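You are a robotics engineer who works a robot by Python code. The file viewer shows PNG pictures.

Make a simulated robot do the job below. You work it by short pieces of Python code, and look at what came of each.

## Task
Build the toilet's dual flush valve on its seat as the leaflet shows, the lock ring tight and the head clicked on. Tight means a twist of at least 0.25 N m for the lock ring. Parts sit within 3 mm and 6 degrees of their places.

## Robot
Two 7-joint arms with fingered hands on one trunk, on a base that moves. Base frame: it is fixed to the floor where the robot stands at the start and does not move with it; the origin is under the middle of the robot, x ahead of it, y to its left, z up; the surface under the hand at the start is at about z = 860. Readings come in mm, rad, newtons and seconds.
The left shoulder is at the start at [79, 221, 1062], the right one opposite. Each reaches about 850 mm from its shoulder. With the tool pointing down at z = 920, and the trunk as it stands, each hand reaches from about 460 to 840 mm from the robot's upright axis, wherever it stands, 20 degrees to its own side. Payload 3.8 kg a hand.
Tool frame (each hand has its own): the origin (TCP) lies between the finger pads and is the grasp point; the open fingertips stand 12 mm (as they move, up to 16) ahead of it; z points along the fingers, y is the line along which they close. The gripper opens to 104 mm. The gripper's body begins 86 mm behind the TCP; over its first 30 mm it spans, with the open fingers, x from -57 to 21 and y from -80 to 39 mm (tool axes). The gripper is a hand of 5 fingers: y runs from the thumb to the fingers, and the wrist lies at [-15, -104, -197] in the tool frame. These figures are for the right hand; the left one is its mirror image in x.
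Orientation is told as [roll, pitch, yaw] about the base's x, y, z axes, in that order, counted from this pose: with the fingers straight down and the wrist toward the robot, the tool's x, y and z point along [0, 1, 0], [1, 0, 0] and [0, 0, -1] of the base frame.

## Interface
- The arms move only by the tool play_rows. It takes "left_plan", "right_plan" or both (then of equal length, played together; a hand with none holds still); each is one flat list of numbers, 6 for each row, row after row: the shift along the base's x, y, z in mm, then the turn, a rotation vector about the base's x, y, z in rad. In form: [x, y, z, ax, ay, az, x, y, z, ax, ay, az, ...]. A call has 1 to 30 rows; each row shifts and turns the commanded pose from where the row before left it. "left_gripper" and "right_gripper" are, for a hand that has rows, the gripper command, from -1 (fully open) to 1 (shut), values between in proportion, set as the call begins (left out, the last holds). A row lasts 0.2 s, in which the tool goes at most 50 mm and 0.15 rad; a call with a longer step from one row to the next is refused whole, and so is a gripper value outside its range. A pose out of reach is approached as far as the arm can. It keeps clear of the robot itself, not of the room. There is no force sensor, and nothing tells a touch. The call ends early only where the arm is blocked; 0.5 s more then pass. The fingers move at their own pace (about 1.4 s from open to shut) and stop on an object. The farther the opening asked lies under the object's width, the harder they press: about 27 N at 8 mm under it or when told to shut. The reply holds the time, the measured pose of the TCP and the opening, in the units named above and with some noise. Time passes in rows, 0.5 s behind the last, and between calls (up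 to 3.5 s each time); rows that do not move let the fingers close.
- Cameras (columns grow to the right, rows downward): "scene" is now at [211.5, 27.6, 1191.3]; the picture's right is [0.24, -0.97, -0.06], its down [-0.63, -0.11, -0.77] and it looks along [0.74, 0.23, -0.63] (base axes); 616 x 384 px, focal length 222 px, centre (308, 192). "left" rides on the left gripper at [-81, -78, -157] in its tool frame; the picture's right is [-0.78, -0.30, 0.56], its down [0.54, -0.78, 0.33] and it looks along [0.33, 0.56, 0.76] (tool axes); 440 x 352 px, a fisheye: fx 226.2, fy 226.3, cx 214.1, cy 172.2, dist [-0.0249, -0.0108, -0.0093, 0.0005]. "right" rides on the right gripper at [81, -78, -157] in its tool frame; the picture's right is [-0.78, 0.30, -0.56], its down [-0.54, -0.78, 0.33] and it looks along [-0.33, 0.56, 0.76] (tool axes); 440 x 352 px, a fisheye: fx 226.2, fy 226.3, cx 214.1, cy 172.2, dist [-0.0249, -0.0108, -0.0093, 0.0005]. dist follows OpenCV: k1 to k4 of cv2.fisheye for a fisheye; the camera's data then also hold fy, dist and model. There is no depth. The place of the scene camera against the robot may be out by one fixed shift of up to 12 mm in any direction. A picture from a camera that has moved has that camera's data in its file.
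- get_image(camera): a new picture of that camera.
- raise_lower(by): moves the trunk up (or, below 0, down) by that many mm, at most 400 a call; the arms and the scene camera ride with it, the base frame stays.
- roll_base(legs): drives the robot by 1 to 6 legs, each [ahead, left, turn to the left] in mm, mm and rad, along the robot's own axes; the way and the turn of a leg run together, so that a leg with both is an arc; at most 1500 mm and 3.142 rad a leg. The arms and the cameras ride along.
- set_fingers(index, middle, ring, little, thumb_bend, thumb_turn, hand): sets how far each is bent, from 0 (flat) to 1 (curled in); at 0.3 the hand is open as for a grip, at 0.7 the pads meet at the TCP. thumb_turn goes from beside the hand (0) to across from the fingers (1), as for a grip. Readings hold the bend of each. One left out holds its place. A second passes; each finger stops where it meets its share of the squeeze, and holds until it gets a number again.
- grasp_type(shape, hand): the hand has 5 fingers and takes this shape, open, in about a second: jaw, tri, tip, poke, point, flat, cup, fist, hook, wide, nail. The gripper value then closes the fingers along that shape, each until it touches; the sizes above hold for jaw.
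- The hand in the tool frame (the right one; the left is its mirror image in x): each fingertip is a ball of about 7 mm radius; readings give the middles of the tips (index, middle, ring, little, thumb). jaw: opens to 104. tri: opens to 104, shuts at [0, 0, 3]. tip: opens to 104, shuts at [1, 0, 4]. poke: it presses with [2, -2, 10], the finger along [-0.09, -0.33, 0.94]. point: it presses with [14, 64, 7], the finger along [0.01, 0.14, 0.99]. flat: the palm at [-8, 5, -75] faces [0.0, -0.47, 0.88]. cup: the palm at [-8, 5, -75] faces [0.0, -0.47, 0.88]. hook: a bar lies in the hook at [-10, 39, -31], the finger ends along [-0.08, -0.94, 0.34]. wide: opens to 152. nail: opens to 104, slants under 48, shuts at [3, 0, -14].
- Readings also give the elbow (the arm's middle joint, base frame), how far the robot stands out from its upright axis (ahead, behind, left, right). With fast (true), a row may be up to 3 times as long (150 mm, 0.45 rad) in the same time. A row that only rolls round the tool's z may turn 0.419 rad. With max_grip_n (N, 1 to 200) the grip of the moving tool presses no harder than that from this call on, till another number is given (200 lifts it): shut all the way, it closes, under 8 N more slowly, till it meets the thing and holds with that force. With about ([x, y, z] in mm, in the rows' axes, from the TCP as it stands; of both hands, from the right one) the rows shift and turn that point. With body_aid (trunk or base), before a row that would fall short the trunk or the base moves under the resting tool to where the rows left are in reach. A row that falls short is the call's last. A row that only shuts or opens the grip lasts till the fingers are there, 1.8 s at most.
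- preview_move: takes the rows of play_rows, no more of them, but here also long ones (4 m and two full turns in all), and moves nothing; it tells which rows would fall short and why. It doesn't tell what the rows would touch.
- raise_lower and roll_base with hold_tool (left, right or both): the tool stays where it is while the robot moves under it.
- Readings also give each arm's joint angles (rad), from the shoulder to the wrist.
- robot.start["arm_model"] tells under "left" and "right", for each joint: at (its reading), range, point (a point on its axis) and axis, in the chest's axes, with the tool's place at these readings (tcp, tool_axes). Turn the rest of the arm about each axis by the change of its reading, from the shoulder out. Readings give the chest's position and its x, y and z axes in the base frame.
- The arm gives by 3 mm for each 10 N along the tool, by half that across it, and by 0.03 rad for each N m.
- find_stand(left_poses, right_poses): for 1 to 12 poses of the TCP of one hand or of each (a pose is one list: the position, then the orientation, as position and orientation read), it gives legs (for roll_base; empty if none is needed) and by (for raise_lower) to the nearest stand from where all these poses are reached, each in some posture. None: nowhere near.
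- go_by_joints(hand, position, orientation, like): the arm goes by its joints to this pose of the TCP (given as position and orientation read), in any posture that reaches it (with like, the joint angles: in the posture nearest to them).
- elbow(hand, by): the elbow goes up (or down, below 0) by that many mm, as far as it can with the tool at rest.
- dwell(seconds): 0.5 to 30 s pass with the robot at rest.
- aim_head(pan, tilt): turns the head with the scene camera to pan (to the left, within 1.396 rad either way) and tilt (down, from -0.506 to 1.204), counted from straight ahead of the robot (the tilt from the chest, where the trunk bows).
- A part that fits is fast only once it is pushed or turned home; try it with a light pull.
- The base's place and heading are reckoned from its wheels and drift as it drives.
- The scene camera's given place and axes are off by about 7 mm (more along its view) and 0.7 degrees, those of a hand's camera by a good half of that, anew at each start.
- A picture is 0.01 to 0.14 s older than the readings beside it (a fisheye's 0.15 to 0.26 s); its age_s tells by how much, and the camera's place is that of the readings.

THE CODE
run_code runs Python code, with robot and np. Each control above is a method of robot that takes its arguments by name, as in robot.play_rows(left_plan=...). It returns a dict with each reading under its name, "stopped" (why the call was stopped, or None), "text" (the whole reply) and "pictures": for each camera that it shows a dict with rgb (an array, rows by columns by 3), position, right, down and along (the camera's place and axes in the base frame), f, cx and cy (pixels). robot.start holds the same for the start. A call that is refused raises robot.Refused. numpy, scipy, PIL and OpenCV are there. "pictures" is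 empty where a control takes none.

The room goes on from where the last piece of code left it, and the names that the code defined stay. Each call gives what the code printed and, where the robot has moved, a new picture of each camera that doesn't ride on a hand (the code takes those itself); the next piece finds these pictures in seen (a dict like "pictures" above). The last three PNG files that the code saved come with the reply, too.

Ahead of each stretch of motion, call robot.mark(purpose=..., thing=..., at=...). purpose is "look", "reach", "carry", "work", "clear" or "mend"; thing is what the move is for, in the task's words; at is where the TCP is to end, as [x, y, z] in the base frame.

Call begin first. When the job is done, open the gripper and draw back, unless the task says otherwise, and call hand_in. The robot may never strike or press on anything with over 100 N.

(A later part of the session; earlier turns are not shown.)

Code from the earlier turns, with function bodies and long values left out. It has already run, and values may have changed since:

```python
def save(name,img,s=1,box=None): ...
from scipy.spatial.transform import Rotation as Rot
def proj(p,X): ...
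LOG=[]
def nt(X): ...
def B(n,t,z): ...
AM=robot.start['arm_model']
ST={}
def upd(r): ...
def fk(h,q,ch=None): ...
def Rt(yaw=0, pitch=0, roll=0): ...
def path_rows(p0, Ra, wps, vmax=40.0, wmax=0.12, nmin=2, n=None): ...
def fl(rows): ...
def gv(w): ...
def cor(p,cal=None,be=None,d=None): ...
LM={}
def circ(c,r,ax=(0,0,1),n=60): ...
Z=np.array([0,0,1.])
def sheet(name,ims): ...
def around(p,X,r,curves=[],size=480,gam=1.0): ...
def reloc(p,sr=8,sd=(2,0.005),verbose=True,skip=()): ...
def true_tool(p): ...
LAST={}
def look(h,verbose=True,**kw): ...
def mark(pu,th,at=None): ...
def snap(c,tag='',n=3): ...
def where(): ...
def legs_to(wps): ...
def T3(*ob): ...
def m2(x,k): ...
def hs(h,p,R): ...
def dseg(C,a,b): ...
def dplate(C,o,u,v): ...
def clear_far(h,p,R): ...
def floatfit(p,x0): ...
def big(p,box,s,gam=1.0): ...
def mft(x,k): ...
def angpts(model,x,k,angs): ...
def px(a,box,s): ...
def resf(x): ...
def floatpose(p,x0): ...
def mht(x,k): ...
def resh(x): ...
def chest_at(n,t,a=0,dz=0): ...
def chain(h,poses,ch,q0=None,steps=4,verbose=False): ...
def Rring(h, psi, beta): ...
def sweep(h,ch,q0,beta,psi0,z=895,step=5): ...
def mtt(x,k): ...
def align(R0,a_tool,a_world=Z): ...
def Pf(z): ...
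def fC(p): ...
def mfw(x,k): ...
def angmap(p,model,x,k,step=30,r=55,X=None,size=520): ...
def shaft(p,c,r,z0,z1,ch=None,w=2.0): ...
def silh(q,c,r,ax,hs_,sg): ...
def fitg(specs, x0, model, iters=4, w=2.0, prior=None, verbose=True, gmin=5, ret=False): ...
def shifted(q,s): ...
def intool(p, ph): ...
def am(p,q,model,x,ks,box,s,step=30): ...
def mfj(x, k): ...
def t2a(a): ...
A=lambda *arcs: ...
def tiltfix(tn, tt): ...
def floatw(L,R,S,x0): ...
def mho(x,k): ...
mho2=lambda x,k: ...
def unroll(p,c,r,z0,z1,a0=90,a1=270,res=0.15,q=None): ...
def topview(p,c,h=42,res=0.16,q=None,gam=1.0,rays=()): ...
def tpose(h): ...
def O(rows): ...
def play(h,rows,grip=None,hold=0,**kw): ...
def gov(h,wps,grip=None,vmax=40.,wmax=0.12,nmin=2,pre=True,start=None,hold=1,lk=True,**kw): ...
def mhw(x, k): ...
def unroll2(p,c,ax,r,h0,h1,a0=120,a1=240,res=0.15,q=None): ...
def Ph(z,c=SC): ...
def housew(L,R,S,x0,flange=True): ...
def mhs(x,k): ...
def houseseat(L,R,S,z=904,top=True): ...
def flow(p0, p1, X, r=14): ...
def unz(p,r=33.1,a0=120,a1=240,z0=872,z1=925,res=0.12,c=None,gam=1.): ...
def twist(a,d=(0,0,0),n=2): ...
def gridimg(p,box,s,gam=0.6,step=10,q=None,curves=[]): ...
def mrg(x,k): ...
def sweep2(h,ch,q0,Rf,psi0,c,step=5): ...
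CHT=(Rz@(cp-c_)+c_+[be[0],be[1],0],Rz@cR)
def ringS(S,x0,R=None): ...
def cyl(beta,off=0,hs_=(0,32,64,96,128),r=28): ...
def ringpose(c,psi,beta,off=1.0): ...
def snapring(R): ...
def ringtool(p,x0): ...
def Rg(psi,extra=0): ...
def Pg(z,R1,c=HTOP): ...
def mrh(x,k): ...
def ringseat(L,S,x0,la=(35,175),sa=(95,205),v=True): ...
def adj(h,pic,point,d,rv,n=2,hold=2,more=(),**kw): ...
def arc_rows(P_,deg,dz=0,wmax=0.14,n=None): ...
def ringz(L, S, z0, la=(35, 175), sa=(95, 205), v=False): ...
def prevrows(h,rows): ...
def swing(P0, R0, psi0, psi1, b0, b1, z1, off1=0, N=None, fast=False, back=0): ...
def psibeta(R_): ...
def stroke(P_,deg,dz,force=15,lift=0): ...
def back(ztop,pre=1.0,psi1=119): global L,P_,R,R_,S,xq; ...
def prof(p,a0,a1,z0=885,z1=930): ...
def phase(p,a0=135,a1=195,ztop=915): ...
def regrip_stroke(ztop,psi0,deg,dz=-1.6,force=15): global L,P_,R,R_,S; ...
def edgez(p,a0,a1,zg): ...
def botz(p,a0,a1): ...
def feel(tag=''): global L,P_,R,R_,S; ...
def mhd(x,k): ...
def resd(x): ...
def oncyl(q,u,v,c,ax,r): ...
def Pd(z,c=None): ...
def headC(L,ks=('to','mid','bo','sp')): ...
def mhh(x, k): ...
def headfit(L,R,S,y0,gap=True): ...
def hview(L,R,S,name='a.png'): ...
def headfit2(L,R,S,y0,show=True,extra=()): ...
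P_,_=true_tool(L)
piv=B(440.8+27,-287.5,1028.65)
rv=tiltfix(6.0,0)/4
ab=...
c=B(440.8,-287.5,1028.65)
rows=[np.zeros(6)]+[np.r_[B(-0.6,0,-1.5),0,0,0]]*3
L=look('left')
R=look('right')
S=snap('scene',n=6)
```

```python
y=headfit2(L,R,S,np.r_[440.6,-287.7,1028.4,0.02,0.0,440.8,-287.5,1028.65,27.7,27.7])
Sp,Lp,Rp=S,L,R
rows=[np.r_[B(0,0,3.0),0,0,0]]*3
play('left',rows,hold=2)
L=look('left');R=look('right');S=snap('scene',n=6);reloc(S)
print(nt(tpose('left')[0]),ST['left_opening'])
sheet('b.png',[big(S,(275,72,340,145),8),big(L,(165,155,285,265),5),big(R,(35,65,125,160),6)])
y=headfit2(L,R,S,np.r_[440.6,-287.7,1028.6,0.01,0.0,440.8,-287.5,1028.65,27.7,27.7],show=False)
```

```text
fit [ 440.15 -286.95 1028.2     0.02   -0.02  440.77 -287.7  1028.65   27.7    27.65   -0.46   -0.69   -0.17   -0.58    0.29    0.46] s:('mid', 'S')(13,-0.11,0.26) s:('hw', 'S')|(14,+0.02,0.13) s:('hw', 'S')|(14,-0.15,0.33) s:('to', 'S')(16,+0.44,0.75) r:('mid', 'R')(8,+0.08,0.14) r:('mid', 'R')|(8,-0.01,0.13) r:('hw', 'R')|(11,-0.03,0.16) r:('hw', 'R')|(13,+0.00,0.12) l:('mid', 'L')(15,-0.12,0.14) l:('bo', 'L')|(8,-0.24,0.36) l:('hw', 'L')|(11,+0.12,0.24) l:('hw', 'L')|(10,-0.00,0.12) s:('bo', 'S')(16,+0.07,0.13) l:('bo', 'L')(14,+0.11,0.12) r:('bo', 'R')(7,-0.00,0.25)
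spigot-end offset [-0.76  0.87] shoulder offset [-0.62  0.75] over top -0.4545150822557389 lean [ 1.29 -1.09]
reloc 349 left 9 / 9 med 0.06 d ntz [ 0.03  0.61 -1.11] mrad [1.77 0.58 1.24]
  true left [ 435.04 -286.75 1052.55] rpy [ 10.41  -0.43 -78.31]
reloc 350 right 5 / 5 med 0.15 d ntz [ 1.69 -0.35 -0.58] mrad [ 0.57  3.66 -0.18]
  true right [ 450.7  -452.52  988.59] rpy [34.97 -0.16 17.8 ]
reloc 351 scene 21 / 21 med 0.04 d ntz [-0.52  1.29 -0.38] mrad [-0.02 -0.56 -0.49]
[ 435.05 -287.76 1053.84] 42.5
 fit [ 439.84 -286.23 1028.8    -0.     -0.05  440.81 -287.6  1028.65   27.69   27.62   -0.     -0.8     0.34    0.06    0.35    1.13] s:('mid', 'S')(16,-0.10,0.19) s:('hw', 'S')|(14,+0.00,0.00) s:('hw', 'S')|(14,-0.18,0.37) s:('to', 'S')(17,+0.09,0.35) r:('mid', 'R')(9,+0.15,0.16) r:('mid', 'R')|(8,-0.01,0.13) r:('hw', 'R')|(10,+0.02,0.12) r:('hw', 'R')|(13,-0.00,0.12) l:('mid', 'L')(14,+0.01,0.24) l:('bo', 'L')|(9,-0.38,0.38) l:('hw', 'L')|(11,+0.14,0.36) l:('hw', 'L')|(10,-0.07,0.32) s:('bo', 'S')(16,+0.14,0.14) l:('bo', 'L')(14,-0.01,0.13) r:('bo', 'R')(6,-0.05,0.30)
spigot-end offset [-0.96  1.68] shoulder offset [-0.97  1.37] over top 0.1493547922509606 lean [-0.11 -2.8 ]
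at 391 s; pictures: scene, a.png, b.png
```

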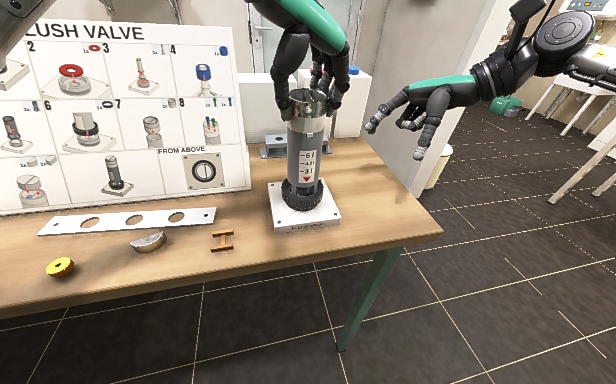

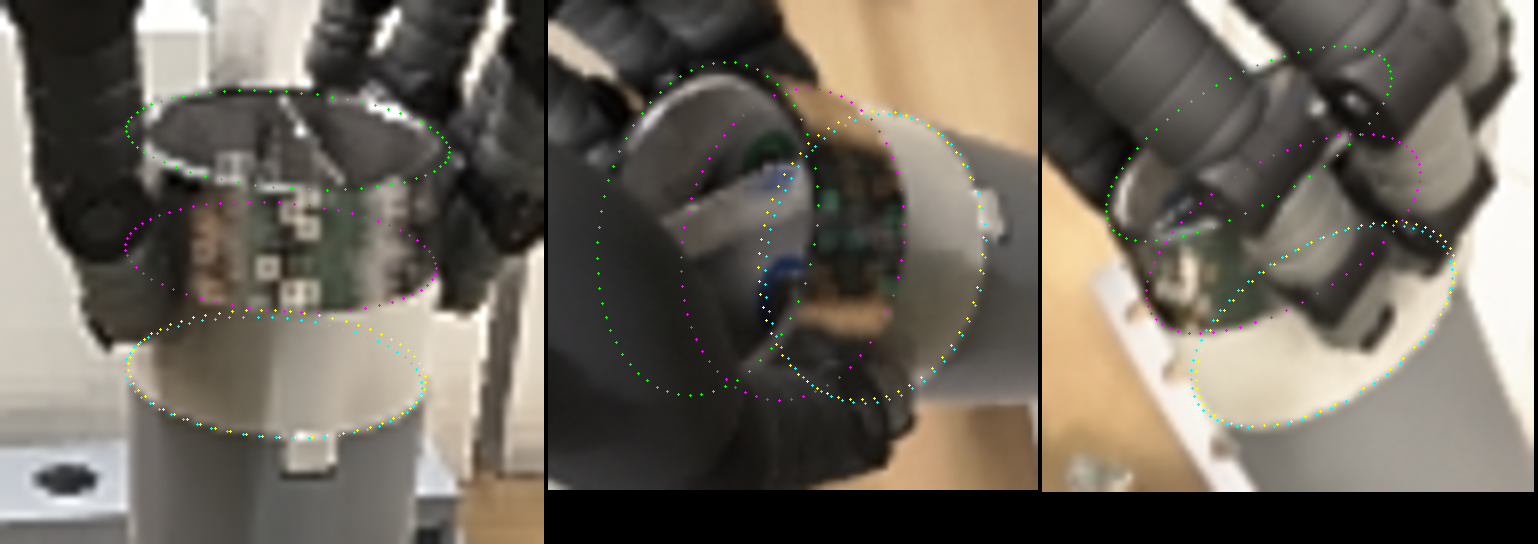

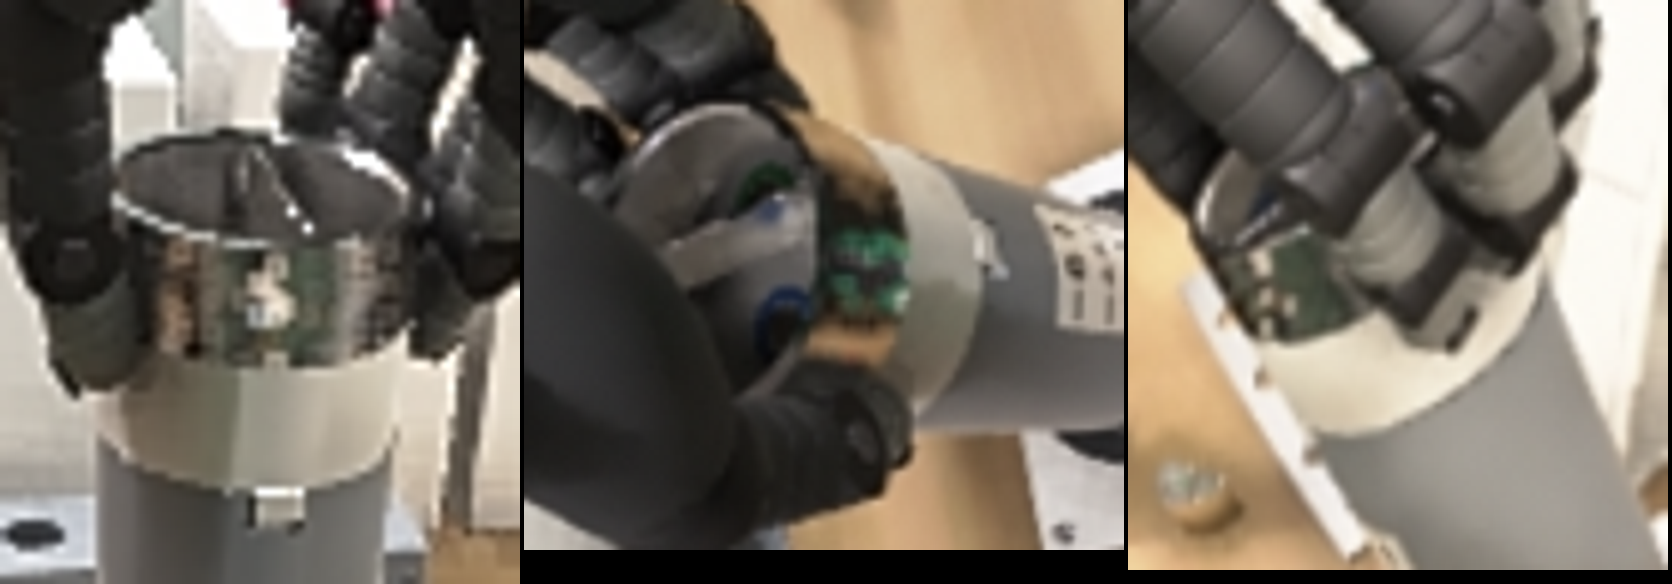

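```python
rows=[np.r_[B(0,0,1.75),0,0,0]]*2
play('left',rows,hold=2)
L=look('left');R=look('right');S=snap('scene',n=6);reloc(S)
print(nt(tpose('left')[0]),ST['left_opening'])
sheet('b.png',[big(S,(275,72,340,145),8),big(L,(165,155,285,265),5),big(R,(35,65,125,160),6)])
y=headfit2(L,R,S,np.r_[440.6,-287.7,1029,0.0,0.0,440.8,-287.5,1028.65,27.7,27.7],show=False)
```

```text
reloc 352 left 7 / 8 med 0.07 d ntz [ 0.63 -1.02 -1.59] mrad [ 2.48 -1.06  1.09]
  true left [ 434.9  -287.18 1053.65] rpy [ 10.36  -0.2  -78.4 ]
reloc 353 right 5 / 5 med 0.1 d ntz [ 1.22 -0.29 -0.38] mrad [ 0.53  3.86 -0.73]
  true right [ 450.07 -452.74  988.79] rpy [34.98 -0.16 17.76]
reloc 354 scene 21 / 21 med 0.05 d ntz [-0.43  1.26 -0.23] mrad [-0.13 -0.12 -0.32]
[ 434.03 -286.66 1055.27] 42.0
 fit [ 440.26 -286.83 1029.85   -0.04   -0.04  440.79 -287.75 1028.65   27.7    27.62   -0.33   -0.79   -0.54   -0.11    0.25    0.71] s:('mid', 'S')(18,+0.01,0.13) s:('hw', 'S')|(14,+0.06,0.06) s:('hw', 'S')|(14,-0.09,0.21) s:('to', 'S')(15,+0.22,0.36) r:('mid', 'R')(9,-0.01,0.23) r:('mid', 'R')|(8,+0.06,0.12) r:('hw', 'R')|(12,-0.08,0.08) r:('hw', 'R')|(13,-0.01,0.12) l:('mid', 'L')(14,-0.10,0.50) l:('bo', 'L')|(8,-0.18,0.18) l:('hw', 'L')|(11,-0.01,0.24) l:('hw', 'L')|(10,+0.09,0.50) s:('bo', 'S')(16,+0.06,0.24) l:('bo', 'L')(14,+0.06,0.19) r:('bo', 'R')(7,+0.03,0.10)
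spigot-end offset [-0.3   1.18] shoulder offset [-0.52  0.92] over top 1.2004456649917756 lean [-2.08 -2.43]
at 392 s; pictures: scene, b.png
```

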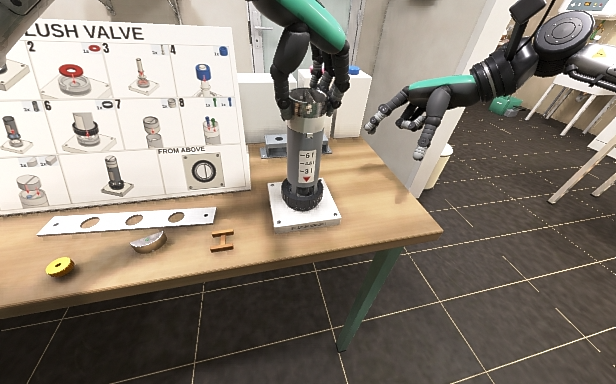

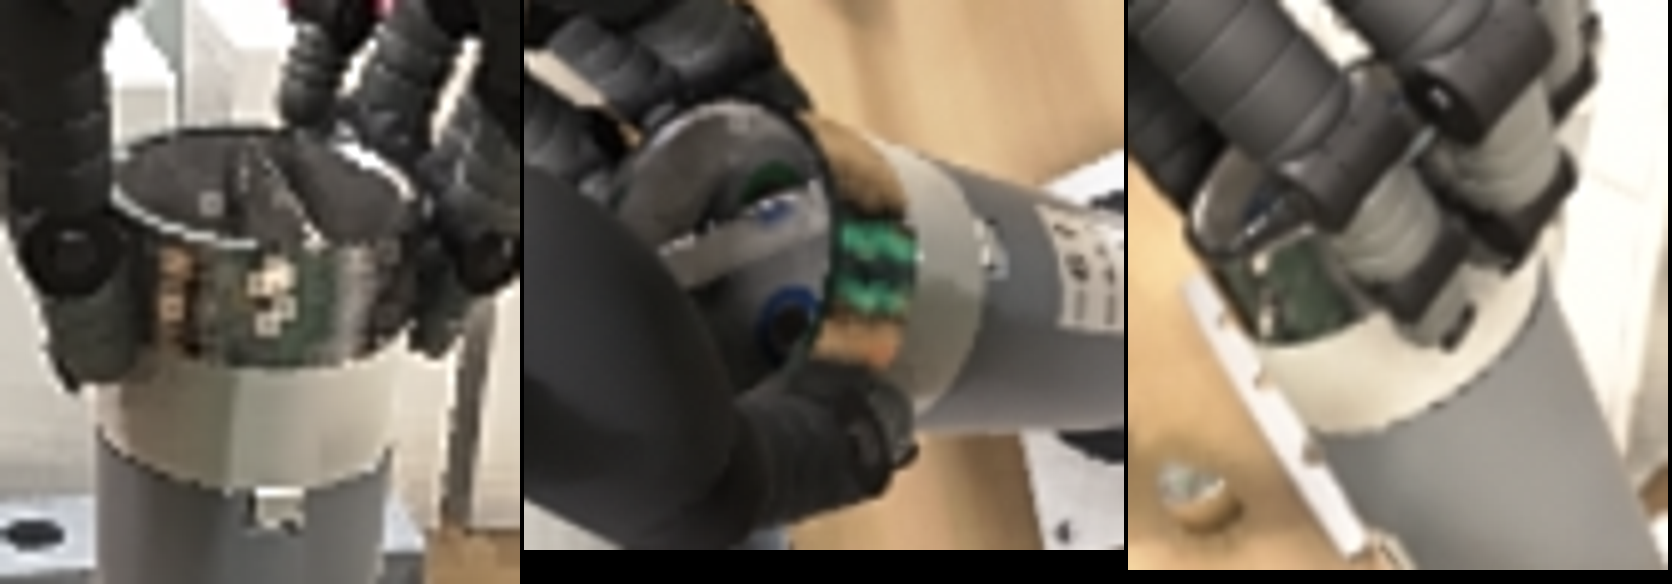

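```python
X=B(654,-355,890)
cand=[]
for p in LOG:
    try:
        q=cor(p)
    except Exception as e: continue
    d=X-q['position'];dist=np.linalg.norm(d);c=d@q['along']/dist
    if c>0.6:
        u,v=proj(q,X)[0];H,W=p['rgb'].shape[:2]
        if 20<u<W-20 and 20<v<H-20: cand.append((round(dist),p['id'],p['cam'],round(np.degrees(np.arcsin(-d[2]/dist)))))
cand.sort();print(cand[:40])
```

```text
[(284, 48, 'left', 49), (321, 256, 'right', 37), (326, 295, 'right', 36), (327, 289, 'right', 36), (328, 271, 'right', 36), (328, 301, 'right', 35), (329, 265, 'right', 36), (329, 277, 'right', 36), (330, 84, 'right', 57), (330, 86, 'right', 56), (331, 262, 'right', 36), (332, 283, 'right', 36), (332, 307, 'right', 35), (333, 268, 'right', 36), (333, 292, 'right', 36), (333, 304, 'right', 36), (334, 274, 'right', 35), (334, 280, 'right', 36), (334, 286, 'right', 35), (334, 298, 'right', 35), (338, 46, 'left', 48), (344, 259, 'right', 35), (346, 206, 'right', 28), (346, 253, 'right', 36), (347, 208, 'right', 28), (347, 210, 'right', 29), (347, 212, 'right', 29), (347, 214, 'right', 29), (348, 204, 'right', 28), (348, 250, 'right', 36), (349, 247, 'right', 36), (351, 218, 'right', 28), (352, 216, 'right', 28), (353, 226, 'right', 28), (353, 228, 'right', 28), (353, 310, 'right', 32), (354, 202, 'right', 30), (354, 220, 'right', 28), (354, 222, 'right', 28), (355, 241, 'right', 38)]
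at 392 s; pictures: none, as the robot has not moved
```

```python
X=B(654,-345,885)
sheet('a.png',[around(LOG[i],X,75,size=560) for i in (48,256,206)])
# low views
cand=[]
for p in LOG:
    q=cor(p);d=X-q['position'];dist=np.linalg.norm(d);c=d@q['along']/dist
    if c>0.5:
        u,v=proj(q,X)[0];H,W=p['rgb'].shape[:2]
        if 20<u<W-20 and 20<v<H-20: cand.append((round(np.degrees(np.arcsin(-d[2]/dist))),round(dist),p['id'],p['cam']))
cand.sort();print(cand[:40])
sheet('b.png',[big(S,(190,90,240,150),10),big(S,(0,150,70,212),10),big(S,(175,140,235,200),10)])
print([k for k in LM])
```

```text
[(19, 472, 14, 'right'), (19, 474, 17, 'right'), (21, 477, 12, 'right'), (24, 614, 201, 'scene'), (24, 614, 203, 'scene'), (24, 614, 205, 'scene'), (24, 614, 207, 'scene'), (24, 614, 209, 'scene'), (24, 614, 211, 'scene'), (24, 614, 213, 'scene'), (24, 614, 215, 'scene'), (24, 614, 217, 'scene'), (24, 614, 219, 'scene'), (24, 614, 221, 'scene'), (24, 614, 223, 'scene'), (24, 614, 225, 'scene'), (24, 614, 227, 'scene'), (24, 614, 229, 'scene'), (24, 614, 231, 'scene'), (24, 615, 196, 'scene'), (24, 615, 199, 'scene'), (24, 1107, 106, 'scene'), (24, 1107, 109, 'scene'), (26, 647, 6, 'scene'), (26, 647, 13, 'scene'), (26, 647, 15, 'scene'), (26, 647, 19, 'scene'), (26, 650, 3, 'scene'), (26, 714, 119, 'left'), (26, 714, 124, 'left'), (26, 714, 125, 'left'), (26, 1042, 115, 'scene'), (26, 1044, 112, 'scene'), (26, 1044, 127, 'scene'), (26, 1059, 42, 'scene'), (28, 357, 216, 'right'), (28, 357, 218, 'right'), (28, 359, 220, 'right'), (28, 359, 222, 'right'), (28, 603, 261, 'scene')]
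['lf_above', 'lf_s8', 'lf_s4', 'lf_s7', 'lf_fin', 'lf_i7', 'lf_i4', 'lf_i8', 'lf_txt', 'lf_txt2', 'lf_n8', 'lf_s6', 'h0', 'h1', 'h2', 'h3', 'h4', 'seal', 'nut', 'btn', 'FL', 'FR', 'NR', 'green', 'blue', 'NL', 'rk1', 'rk2', 'pink', 'bluec', 'fgreen', 'fyellow', 'fwhite', 'foring', 'fblue', 'fring', 'fshower']
at 392 s; pictures: a.png, b.png
```

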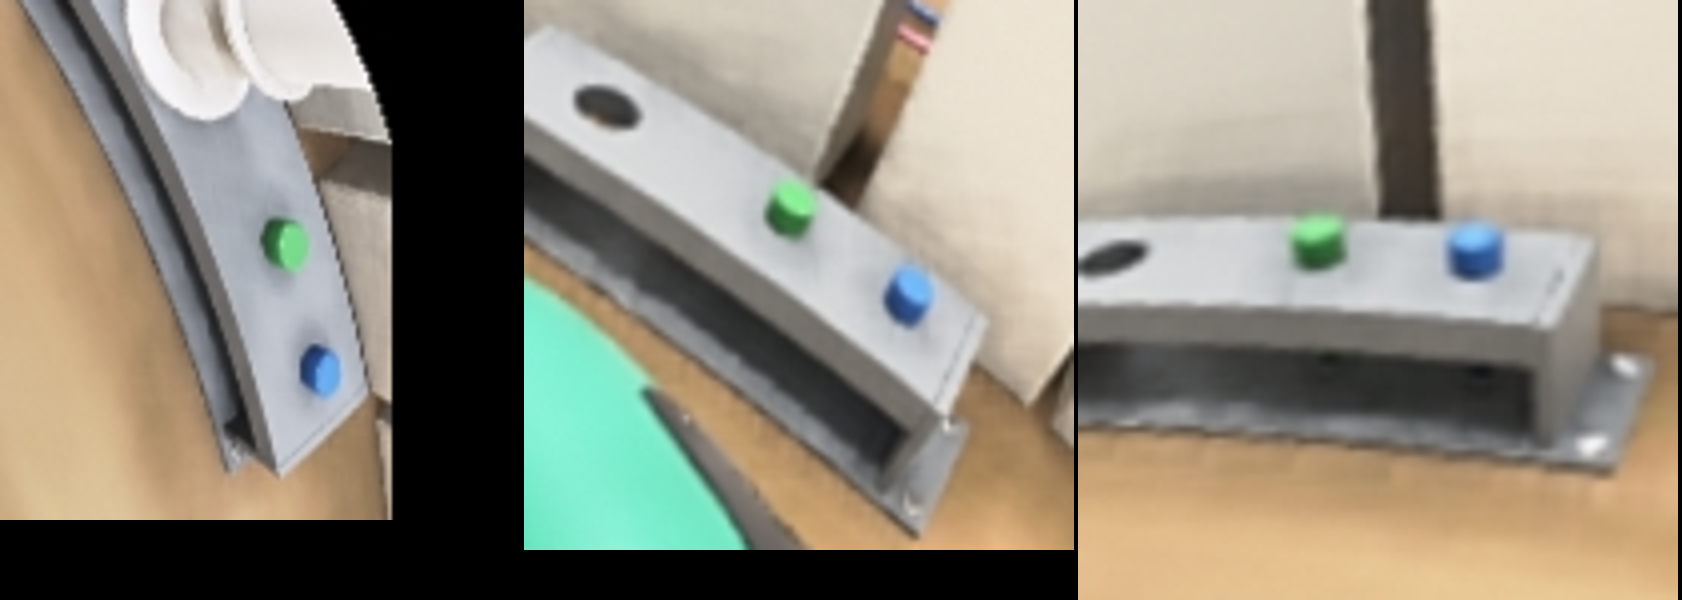

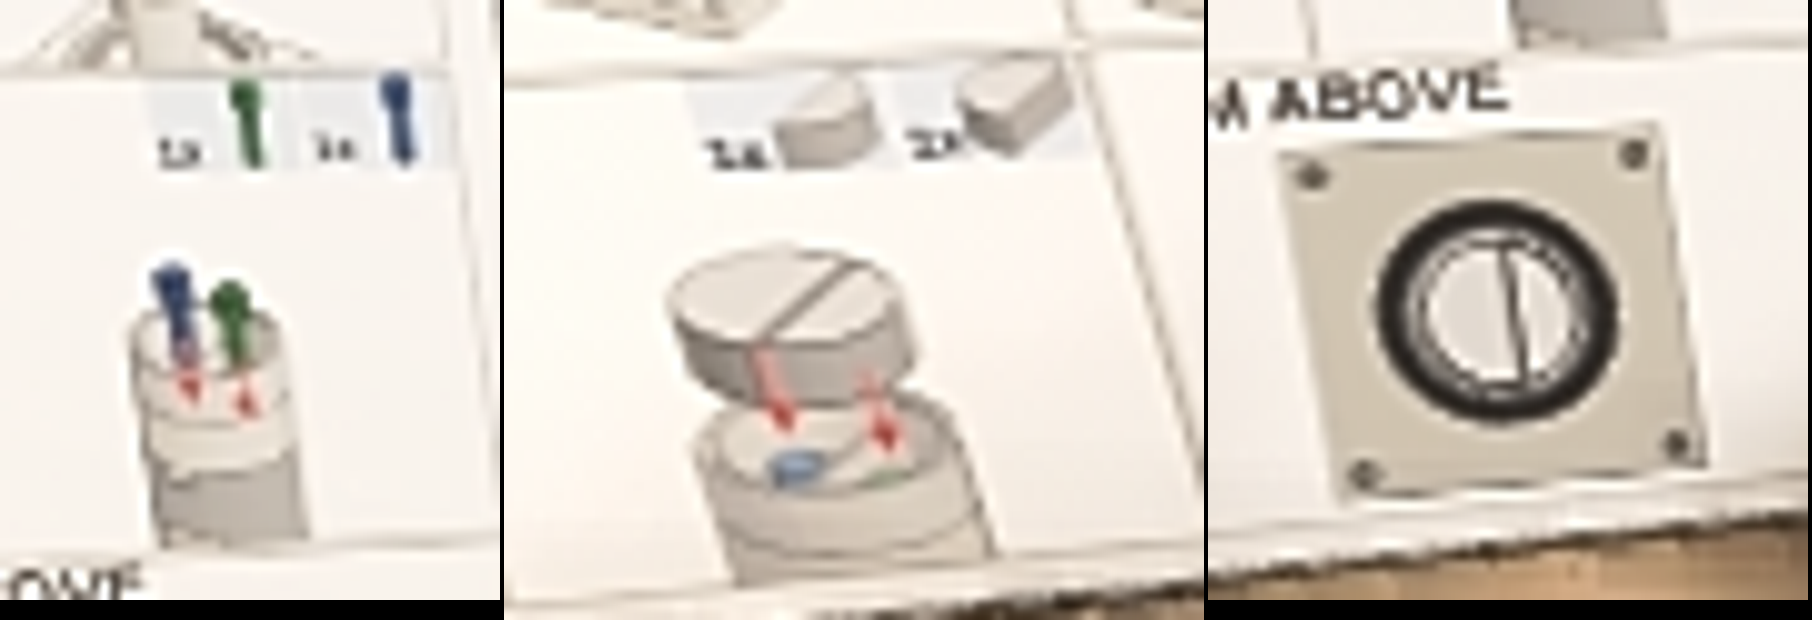

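```python
print(nt(LM['green']['X']),nt(LM['blue']['X']),nt(LM['btn']['X']))
def cutout(p,X,r,size=360,curves=[],gam=1.0): return around(p,X,r,curves,size,gam)
def rodc(c,r=6,h=8): return [circ(c,r,Z),circ(c-h*Z,r,Z)]
G=B(654,-335,906);Bl=B(653,-375,906)
sheet('a.png',[cutout(LOG[i],G-4*Z,14,330,rodc(G)) for i in (48,256,206,84,353)])
sheet('b.png',[cutout(LOG[i],Bl-4*Z,14,330,rodc(Bl)) for i in (48,256,206,84,353)])
sheet('c.png',[around(LOG[i],B(654,-355,880),45,size=500,gam=0.45) for i in (14,17,206)])
```

```text
[ 653.68 -334.94  904.4 ] [ 651.97 -374.96  904.29] [392.62 -35.18 879.92]
at 392 s; pictures: a.png, b.png, c.png
```

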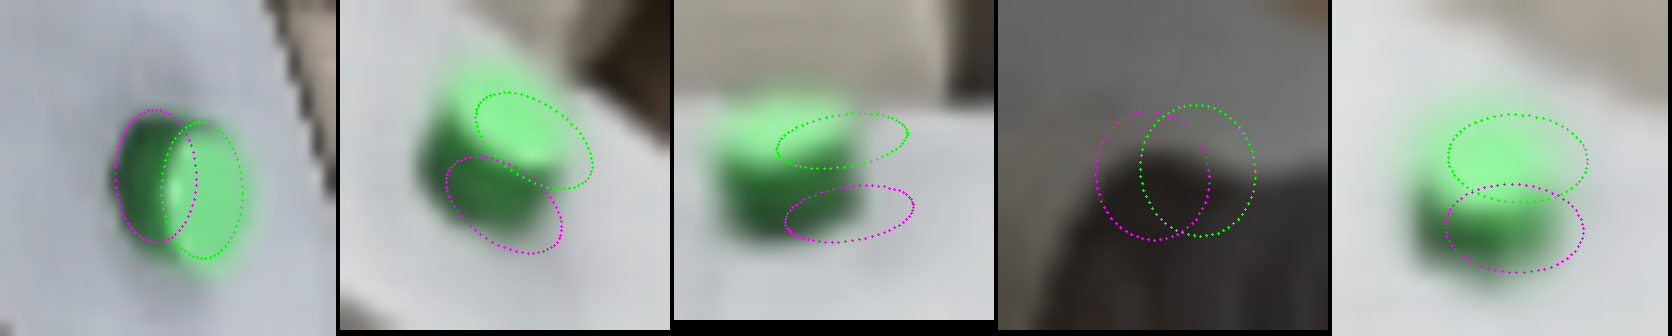

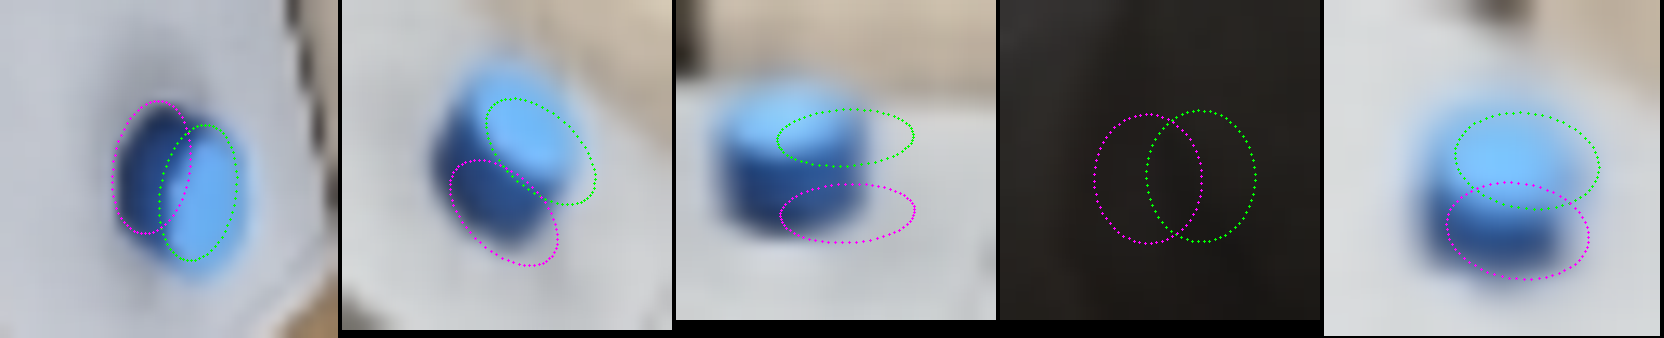

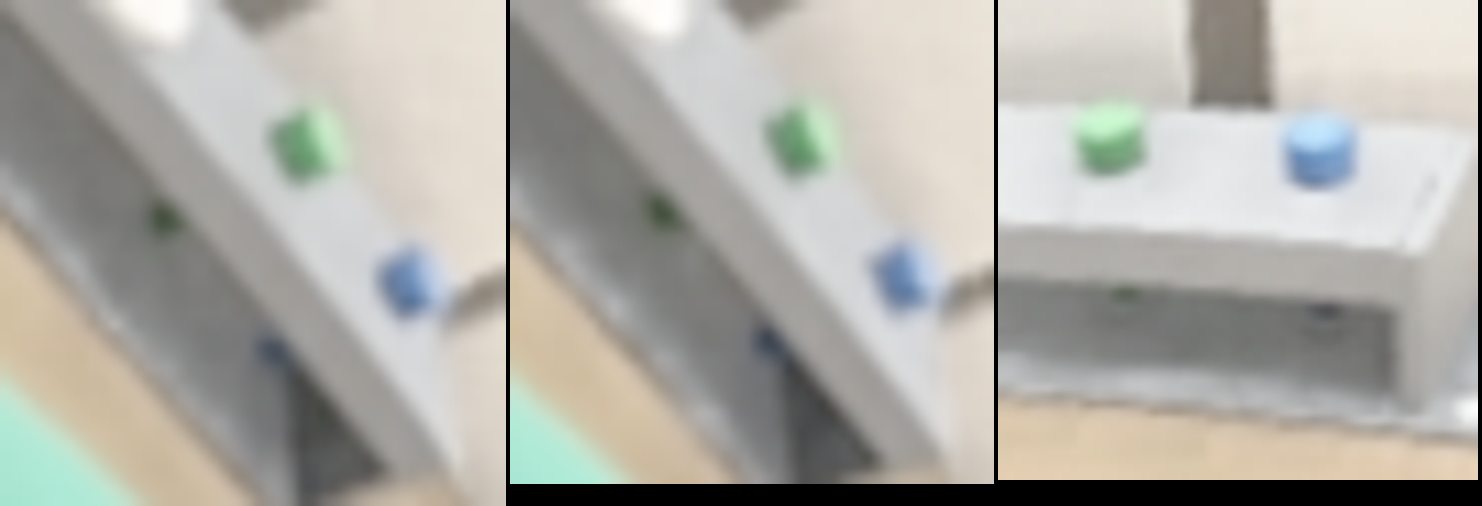

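```python
print(nt(CHT[0]) if isinstance(CHT,tuple) else CHT)
print(AM['right']['range'])
for yaw in (-20,0,15,30):
    print('yaw',yaw)
    poses=[(B(600,-400,990),Rt(yaw)),(B(653,-375,912),Rt(yaw)),(B(653,-375,970),Rt(yaw)),(B(540,-330,1125),Rt(yaw)),(B(441,-278,1125),Rt(yaw)),(B(441,-278,1083),Rt(yaw))]
    chain('right',poses,CHT,verbose=True)
print(ST['right_elbow'] if 'right_elbow' in ST else [k for k in ST])
```

```text
[ -41.21 -176.84 1060.8 ]
[[-1.15192, 2.96706], [-0.40143, 2.56563], [-2.56563, 2.56563], [0.03491, 2.51327], [-2.86234, 2.86234], [-2.00713, 2.00713], [-3.00197, 3.00197]]
yaw -20
[ 600. -400.  990.] (np.float64(0.0), np.float64(0.5), 3) [ 2.42  0.65 -2.06  1.39 -1.66  1.22 -2.06] elb [ 216. -551. 1178.]
[ 653. -375.  912.] (np.float64(0.0), np.float64(0.48), 3) [ 2.22  0.48 -2.08  1.14 -1.69  1.08 -2.05] elb [ 259. -504. 1140.]
[ 653. -375.  970.] (np.float64(0.0), np.float64(0.53), 3) [ 2.28  0.45 -2.04  1.07 -1.63  1.17 -2.14] elb [ 254. -498. 1159.]
[ 540. -330. 1125.] (np.float64(0.0), np.float64(0.34), 1) [ 2.62  0.52 -1.93  1.35 -1.51  1.5  -2.05] elb [ 197. -516. 1234.]
[ 441. -278. 1125.] (np.float64(0.0), np.float64(0.21), 1) [ 2.75  0.57 -1.87  1.7  -1.43  1.6  -1.78] elb [ 167. -529. 1253.]
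[ 441. -278. 1083.] (np.float64(0.0), np.float64(0.25), 1) [ 2.72  0.61 -1.91  1.8  -1.48  1.54 -1.7 ] elb [ 172. -538. 1243.]
yaw 0
[ 600. -400.  990.] (np.float64(0.0), np.float64(0.53), 3) [ 2.41  0.74 -2.03  1.39 -1.54  1.07 -2.47] elb [ 206. -571. 1167.]
[ 653. -375.  912.] (np.float64(0.0), np.float64(0.52), 3) [ 2.2   0.56 -2.05  1.16 -1.56  0.92 -2.48] elb [ 250. -527. 1134.]
[ 653. -375.  970.] (np.float64(0.0), np.float64(0.45), 7) [ 2.27  0.54 -2.    1.1  -1.49  1.02 -2.56] elb [ 247. -521. 1152.]
[ 540. -330. 1125.] (np.float64(0.0), np.float64(0.35), 1) [ 2.62  0.62 -1.91  1.38 -1.41  1.34 -2.4 ] elb [ 190. -540. 1224.]
[ 441. -278. 1125.] (np.float64(0.0), np.float64(0.21), 1) [ 2.76  0.68 -1.87  1.75 -1.38  1.42 -2.11] elb [ 157. -557. 1241.]
[ 441. -278. 1083.] (np.float64(0.0), np.float64(0.24), 1) [ 2.72  0.72 -1.91  1.86 -1.44  1.36 -2.04] elb [ 160. -566. 1230.]
yaw 15
[ 600. -400.  990.] (np.float64(0.0), np.float64(0.16), 7) [ 2.36  0.77 -1.98  1.34 -1.38  1.01 -2.84] elb [ 205. -579. 1156.]
[ 653. -375.  912.] (np.float64(0.0), np.float64(0.11), 7) [ 2.16  0.6  -1.99  1.11 -1.38  0.87 -2.89] elb [ 249. -535. 1123.]
[ 653. -375.  970.] (np.float64(0.0), np.float64(0.06), 7) [ 2.23  0.57 -1.95  1.04 -1.33  0.98 -2.94] elb [ 247. -528. 1143.]
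[ 540. -330. 1125.] (np.float64(0.0), np.float64(0.3), 7) [ 2.59  0.66 -1.89  1.36 -1.3   1.27 -2.7 ] elb [ 189. -551. 1215.]
[ 441. -278. 1125.] (np.float64(0.0), np.float64(0.23), 1) [ 2.74  0.74 -1.87  1.75 -1.3   1.31 -2.4 ] elb [ 154. -572. 1230.]
[ 441. -278. 1083.] (np.float64(0.0), np.float64(0.26), 1) [ 2.7   0.79 -1.91  1.85 -1.37  1.24 -2.34] elb [ 156. -582. 1217.]
yaw 30
[ 600. -400.  990.] (np.float64(30.9), np.float64(0.0), 7) [ 2.05  0.85 -1.51  1.4  -1.57  1.16 -3.  ] elb [ 212. -594. 1100.]
[ 653. -375.  912.] (np.float64(38.6), np.float64(0.0), 7) [ 2.    0.7  -1.69  1.24 -1.57  0.93 -3.  ] elb [ 242. -561. 1088.]
[ 653. -375.  970.] (np.float64(43.7), np.float64(0.0), 7) [ 2.05  0.69 -1.61  1.21 -1.57  1.05 -3.  ] elb [ 241. -557. 1103.]
[ 540. -330. 1125.] (np.float64(30.9), np.float64(0.02), 7) [ 2.18  0.67 -1.28  1.29 -1.54  1.5  -2.98] elb [ 231. -554. 1144.]
[ 441. -278. 1125.] (np.float64(0.0), np.float64(0.36), 7) [ 2.22  0.78 -1.25  1.71 -1.5   1.54 -2.64] elb [ 210. -579. 1146.]
[ 441. -278. 1083.] (np.float64(0.0), np.float64(0.39), 7) [ 2.15  0.84 -1.27  1.82 -1.54  1.47 -2.61] elb [ 206. -592. 1128.]
[295.0, -619.4, 1077.9]
at 392 s; pictures: none, as the robot has not moved
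```

```python
def cands(X,n=14,cmin=0.55):
    cand=[]
    for p in LOG:
        q=cor(p);d=X-q['position'];dist=np.linalg.norm(d);c=d@q['along']/dist
        if c>cmin:
            u,v=proj(q,X)[0];H,W=p['rgb'].shape[:2]
            if 20<u<W-20 and 20<v<H-20: cand.append((round(dist),p['id'],p['cam'][0],round(np.degrees(np.arcsin(-d[2]/dist))),round(np.degrees(np.arctan2(*nt(-d)[[1,0]]))%360)))
    cand.sort();return cand[:n]
print(cands(B(396,-35,877),40));print(cands(B(862,-98,877),30))
```

```text
[(184, 14, 'r', 60, 197), (184, 17, 'r', 60, 196), (203, 12, 'r', 63, 199), (280, 5, 'r', 71, 206), (289, 90, 'l', 65, 346), (289, 95, 'l', 65, 346), (290, 92, 'l', 65, 346), (291, 60, 'l', 46, 306), (292, 57, 'l', 47, 307), (292, 98, 'l', 66, 346), (293, 82, 'l', 65, 348), (294, 63, 'l', 46, 306), (294, 80, 'l', 65, 351), (294, 101, 'l', 66, 347), (295, 75, 'l', 46, 305), (296, 69, 'l', 46, 305), (297, 76, 'l', 45, 304), (298, 66, 'l', 46, 305), (300, 72, 'l', 46, 304), (312, 54, 'l', 43, 302), (313, 51, 'l', 44, 302), (320, 48, 'l', 45, 303), (325, 46, 'l', 55, 312), (334, 313, 'r', 37, 260), (339, 233, 'l', 77, 151), (339, 236, 'l', 77, 151), (339, 242, 'l', 77, 151), (339, 245, 'l', 77, 151), (339, 257, 'l', 77, 151), (339, 260, 'l', 77, 150), (339, 269, 'l', 77, 151), (339, 272, 'l', 77, 151), (339, 275, 'l', 77, 151), (339, 278, 'l', 77, 151), (339, 281, 'l', 77, 151), (339, 284, 'l', 77, 150), (339, 287, 'l', 77, 151), (339, 290, 'l', 77, 151), (339, 293, 'l', 77, 151), (339, 296, 'l', 77, 151)]
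[(417, 86, 'r', 44, 198), (422, 84, 'r', 44, 199), (441, 87, 'r', 46, 198), (472, 81, 'r', 50, 197), (472, 83, 'r', 50, 197), (573, 256, 'r', 21, 210), (578, 14, 'r', 16, 176), (579, 17, 'r', 16, 176), (580, 99, 'r', 28, 192), (581, 268, 'r', 21, 208), (582, 247, 'r', 22, 205), (582, 250, 'r', 22, 205), (582, 274, 'r', 21, 208), (582, 280, 'r', 21, 208), (582, 292, 'r', 21, 208), (582, 304, 'r', 21, 208), (582, 307, 'r', 20, 208), (583, 262, 'r', 21, 209), (583, 286, 'r', 21, 208), (583, 316, 'r', 20, 201), (584, 12, 'r', 18, 177), (584, 298, 'r', 21, 208), (585, 313, 'r', 20, 201), (586, 96, 'r', 29, 192), (587, 241, 'r', 23, 206), (587, 244, 'r', 23, 205), (588, 128, 'l', 57, 74), (588, 310, 'r', 20, 204), (591, 139, 'r', 35, 192), (593, 93, 'r', 30, 192)]
at 392 s; pictures: none, as the robot has not moved
```

```python
Xb=B(396,-35,877)
sheet('a.png',[topview(LOG[i],Xb,40,0.19,rays=(0,90,180,270)) for i in (14,5,90,233)])
sheet('b.png',[around(LOG[i],Xb-8*Z,40,size=400) for i in (14,60,313,354)])
Xc=B(862,-98,877)
ids=[p['id'] for p in LOG if p['cam']=='scene' and 100<p['id']<130]
print(ids,[ (i,nt(cor(LOG[i])['position']).round()) for i in ids])
```

```text
[103, 104, 105, 106, 109, 112, 115, 127] [(103, array([ 126., -157., 1336.])), (104, array([ 145., -902., 1336.])), (105, array([1457., -423., 1336.])), (106, array([1271.,  456., 1336.])), (109, array([1271.,  455., 1336.])), (112, array([1237.,  394., 1337.])), (115, array([1236.,  393., 1335.])), (127, array([1236.,  394., 1337.]))]
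at 392 s; pictures: a.png, b.png
```

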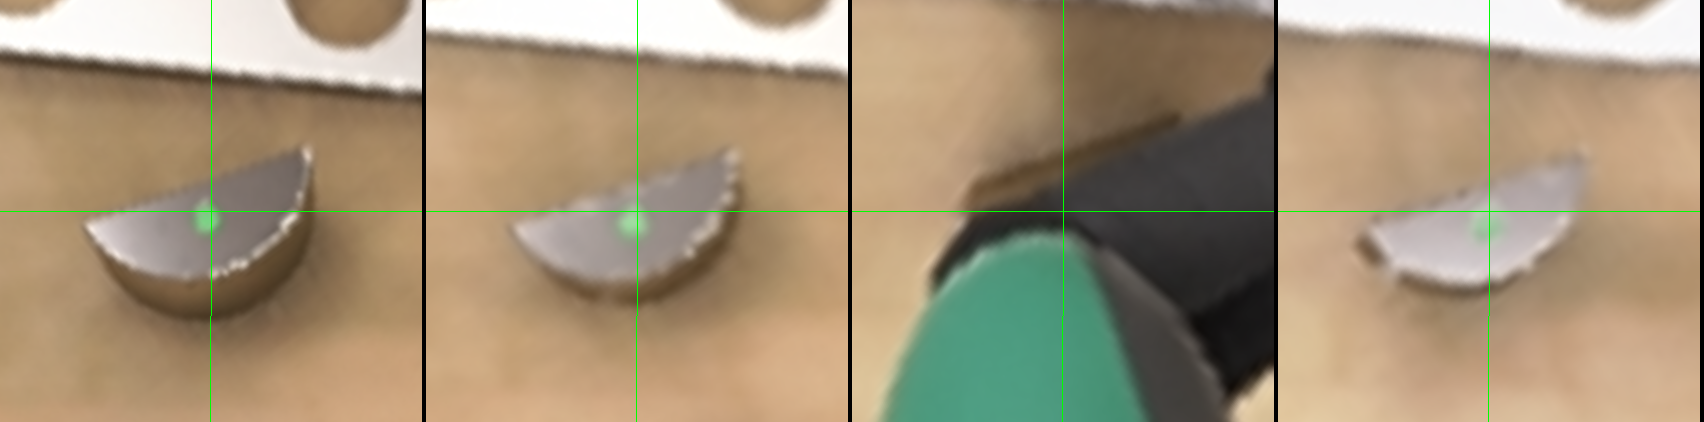

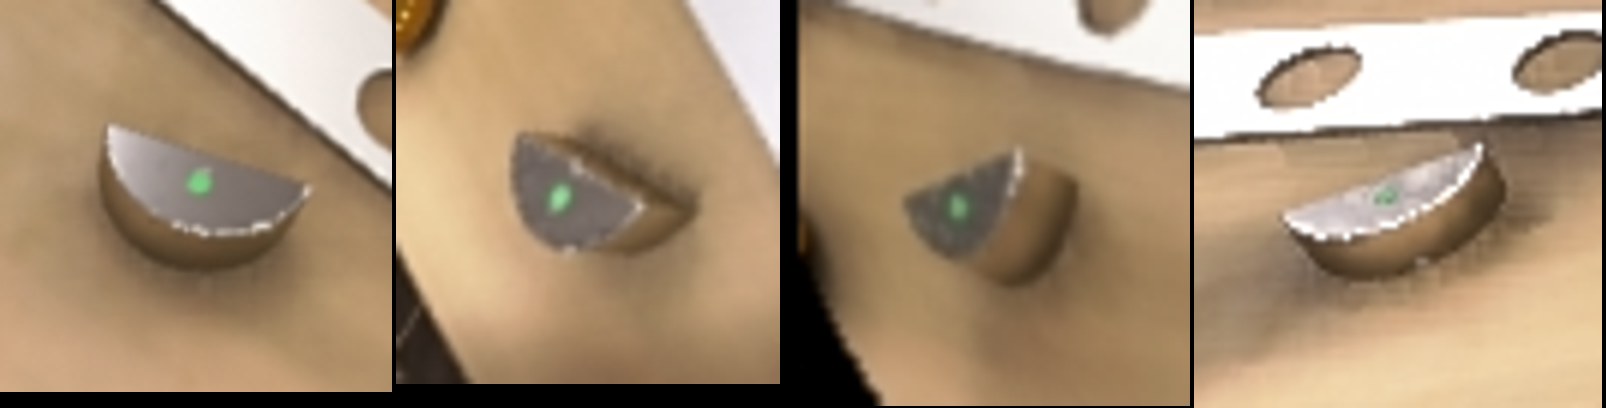

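```python
print(ST['left_joint angles'],AM['left']['range'])
Pl,Rl=true_tool(L)
poses=[(Pl+B(-4,0,55),Rt(-75,0,6)),(B(410,-170,1085),Rt(-35)),(B(394,-35,950),Rt(19)),(B(394,-35,878),Rt(19))]
o=chain('left',poses,CHT,verbose=True)
ch2=chest_at(650,-865,90,0)
print('from the right end')
for dz in (0,80,160):
    ch2=chest_at(650,-865,90,dz)
    q=o[-1][3]
    p0,R0_,_=fk('left',q,ch2);print(nt(p0))
    chain('left',[(p0+[0,0,220],R0_),(B(441,-302,1125),Rt(88.5)),(B(441,-302,1085),Rt(88.5))],ch2,q0=q,verbose=True)
```

```text
[1.815, 0.129, -0.951, 1.457, 1.388, -1.517, -0.178] [[-1.15192, 2.96706], [-0.40143, 2.56563], [-2.56563, 2.56563], [0.03491, 2.51327], [-2.86234, 2.86234], [-2.00713, 2.00713], [-3.00197, 3.00197]]
[ 431. -287. 1109.] (np.float64(0.0), np.float64(0.41), 6) [ 1.94  0.06 -0.9   1.29  1.45 -1.6  -0.13] elb [ 283.   43. 1102.]
[ 410. -170. 1085.] (np.float64(0.0), np.float64(0.26), 6) [ 1.84  0.42 -0.88  1.79  1.3  -1.75  0.61] elb [ 268.  148. 1073.]
[394. -35. 950.] (np.float64(0.0), np.float64(0.01), 6) [ 1.59  0.78 -1.01  2.23  0.97 -2.    1.44] elb [ 213.  236. 1013.]
[394. -35. 878.] (np.float64(0.0), np.float64(0.14), 6) [ 1.46  0.84 -1.12  2.28  0.82 -1.87  1.49] elb [196. 247. 985.]
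from the right end
[ 517.31 -383.    880.27]
[ 517. -383. 1100.] (np.float64(0.0), np.float64(0.0), 6) [ 2.16  0.73 -1.17  1.95  1.36 -2.01  1.39] elb [ 255. -563. 1141.]
[ 441. -302. 1125.] (np.float64(0.0), np.float64(0.27), 6) [ 2.11  0.86 -1.13  1.66  1.36 -1.74  0.72] elb [ 228. -582. 1124.]
[ 441. -302. 1085.] (np.float64(0.0), np.float64(0.33), 6) [ 2.04  0.92 -1.15  1.76  1.34 -1.67  0.76] elb [ 215. -590. 1106.]
[ 517.31 -383.    960.27]
[ 517. -383. 1180.] (np.float64(0.0), np.float64(0.0), 6) [ 2.16  0.73 -1.17  1.95  1.36 -2.01  1.39] elb [ 255. -563. 1221.]
[ 441. -302. 1125.] (np.float64(0.0), np.float64(0.41), 6) [ 1.97  0.98 -1.18  1.85  1.31 -1.6   0.8 ] elb [ 204. -599. 1171.]
[ 441. -302. 1085.] (np.float64(0.0), np.float64(0.48), 6) [ 1.9   1.03 -1.22  1.92  1.26 -1.53  0.83] elb [ 195. -607. 1156.]
[ 517.31 -383.   1040.27]
[ 517. -383. 1260.] (np.float64(0.0), np.float64(0.0), 6) [ 2.16  0.73 -1.17  1.95  1.36 -2.01  1.39] elb [ 255. -563. 1301.]
[ 441. -302. 1125.] (np.float64(0.0), np.float64(0.54), 4) [ 1.85  1.07 -1.27  1.98  1.21 -1.44  0.87] elb [ 189. -615. 1225.]
[ 441. -302. 1085.] (np.float64(0.0), np.float64(0.5), 4) [ 1.78  1.09 -1.31  2.01  1.14 -1.37  0.9 ] elb [ 184. -621. 1213.]
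at 392 s; pictures: none, as the robot has not moved
```

```python
def both(wl,wr,gl=None,gr=None,dl=0,dr=0,vmax=42.,wmax=0.13,sl=None,sr=None,hold=2,pre=True,go=True,**kw):
    # true-frame waypoints for both hands, with start delays in rows
    a=np.vstack([np.zeros((dl,6)),O(path_rows(*(sl or true_tool(LAST['left'])),wl,vmax,wmax))])
    b=np.vstack([np.zeros((dr,6)),O(path_rows(*(sr or true_tool(LAST['right'])),wr,vmax,wmax))])
    n=max(len(a),len(b))+hold;a=np.vstack([a,np.zeros((n-len(a),6))]);b=np.vstack([b,np.zeros((n-len(b),6))])
    print('rows',n)
    for i in range(0,n,30):
        A=dict(left_plan=fl(a[i:i+30]),right_plan=fl(b[i:i+30]))
        if pre:
            t=robot.preview_move(**A)['text']
            if 'short' in t.split('\n')[0] or not go: print('PREVIEW:',t[:900]);return None
        if gl is not None: A['left_gripper']=float(gl)
        if gr is not None: A['right_gripper']=float(gr)
        r=upd(robot.play_rows(**A,**kw))
        if r['stopped']: break
    return r
Pl,Rl=true_tool(L);Pl=Pl+B(0,0,-2)
wl=[(Pl+B(-2,0,42),Rt(-77,0,8)),(B(420,-230,1110),Rt(-55)),(B(398,-90,1020),Rt(-5)),(B(394,-35,935),Rt(19))]
wr=[(B(560,-420,985),Rt(6,0,14)),(B(651,-375,945),Rt(0))]
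both(wl,wr,dl=2,dr=7,sl=(Pl,Rl),go=False)
```

```text
rows 20
PREVIEW: every row is in reach
left fingertips at the last pose, as now bent (base frame): [[446.0, 105.0, 939.0], [437.0, 119.0, 939.0], [422.0, 128.0, 943.0], [415.0, 143.0, 955.0], [393.0, 72.0, 939.0]]
right fingertips at the last pose, as now bent (base frame): [[810.0, -136.0, 942.0], [815.0, -152.0, 942.0], [761.0, -185.0, 1001.0], [763.0, -196.0, 1008.0], [706.0, -175.0, 943.0]]
at 392 s; pictures: scene
```

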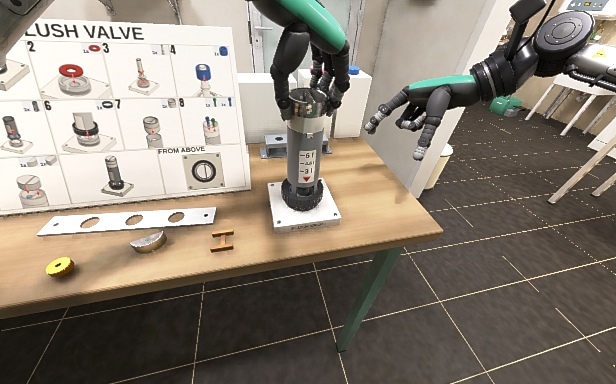

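```python
play('left',[np.r_[B(0.3,0.3,-3),0,0,0]]*2,hold=0)
mark('clear','head',B(394,-35,935))
Pl=true_tool(L)[0]+B(0.5,0.3,-3.7)
r=both(wl,wr,gl=gv(76),gr=gv(30),dl=2,dr=7,sl=(Pl,Rl))
print(r['stopped'])
L=look('left');R=look('right');S=snap('scene',n=6);reloc(S)
print(ST['left_joint angles'],ST['right_joint angles'],ST['right_opening'],ST['right_fingertips'])
save('a.png',np.hstack([L['rgb'],R['rgb']]),2)
sheet('b.png',[big(S,(275,72,340,145),8)])
```

```text
rows 20
None
reloc 355 left 11 / 11 med 0.08 d ntz [-1.42 -0.69 -0.84] mrad [ 0.86 -0.9   0.17]
  true left [392.86 -35.22 939.  ] rpy [ 0.57 -0.6  19.38]
reloc 356 right 1 / 2 med 0.96 d ntz [-0.29  0.51  0.17] mrad [ 1.21  0.25 -1.82]
  true right [ 648.75 -370.91  945.32] rpy [-0.05 -0.21 -0.14]
reloc 357 scene 16 / 16 med 0.05 d ntz [-0.54  1.09 -0.43] mrad [ 0.28 -0.64 -0.11]
[1.808, 0.857, -1.265, 2.243, 1.065, -1.855, 1.541] [2.262, 0.562, -2.039, 1.168, -1.527, 0.97, -2.492] 29.7 [[8.1, 21.1, 3.5], [-8.7, 21.8, 3.9], [-24.3, -7.3, -55.2], [-36.1, -8.5, -62.3], [0.3, -23.4, 2.3]]
at 399 s; pictures: scene, a.png, b.png
```

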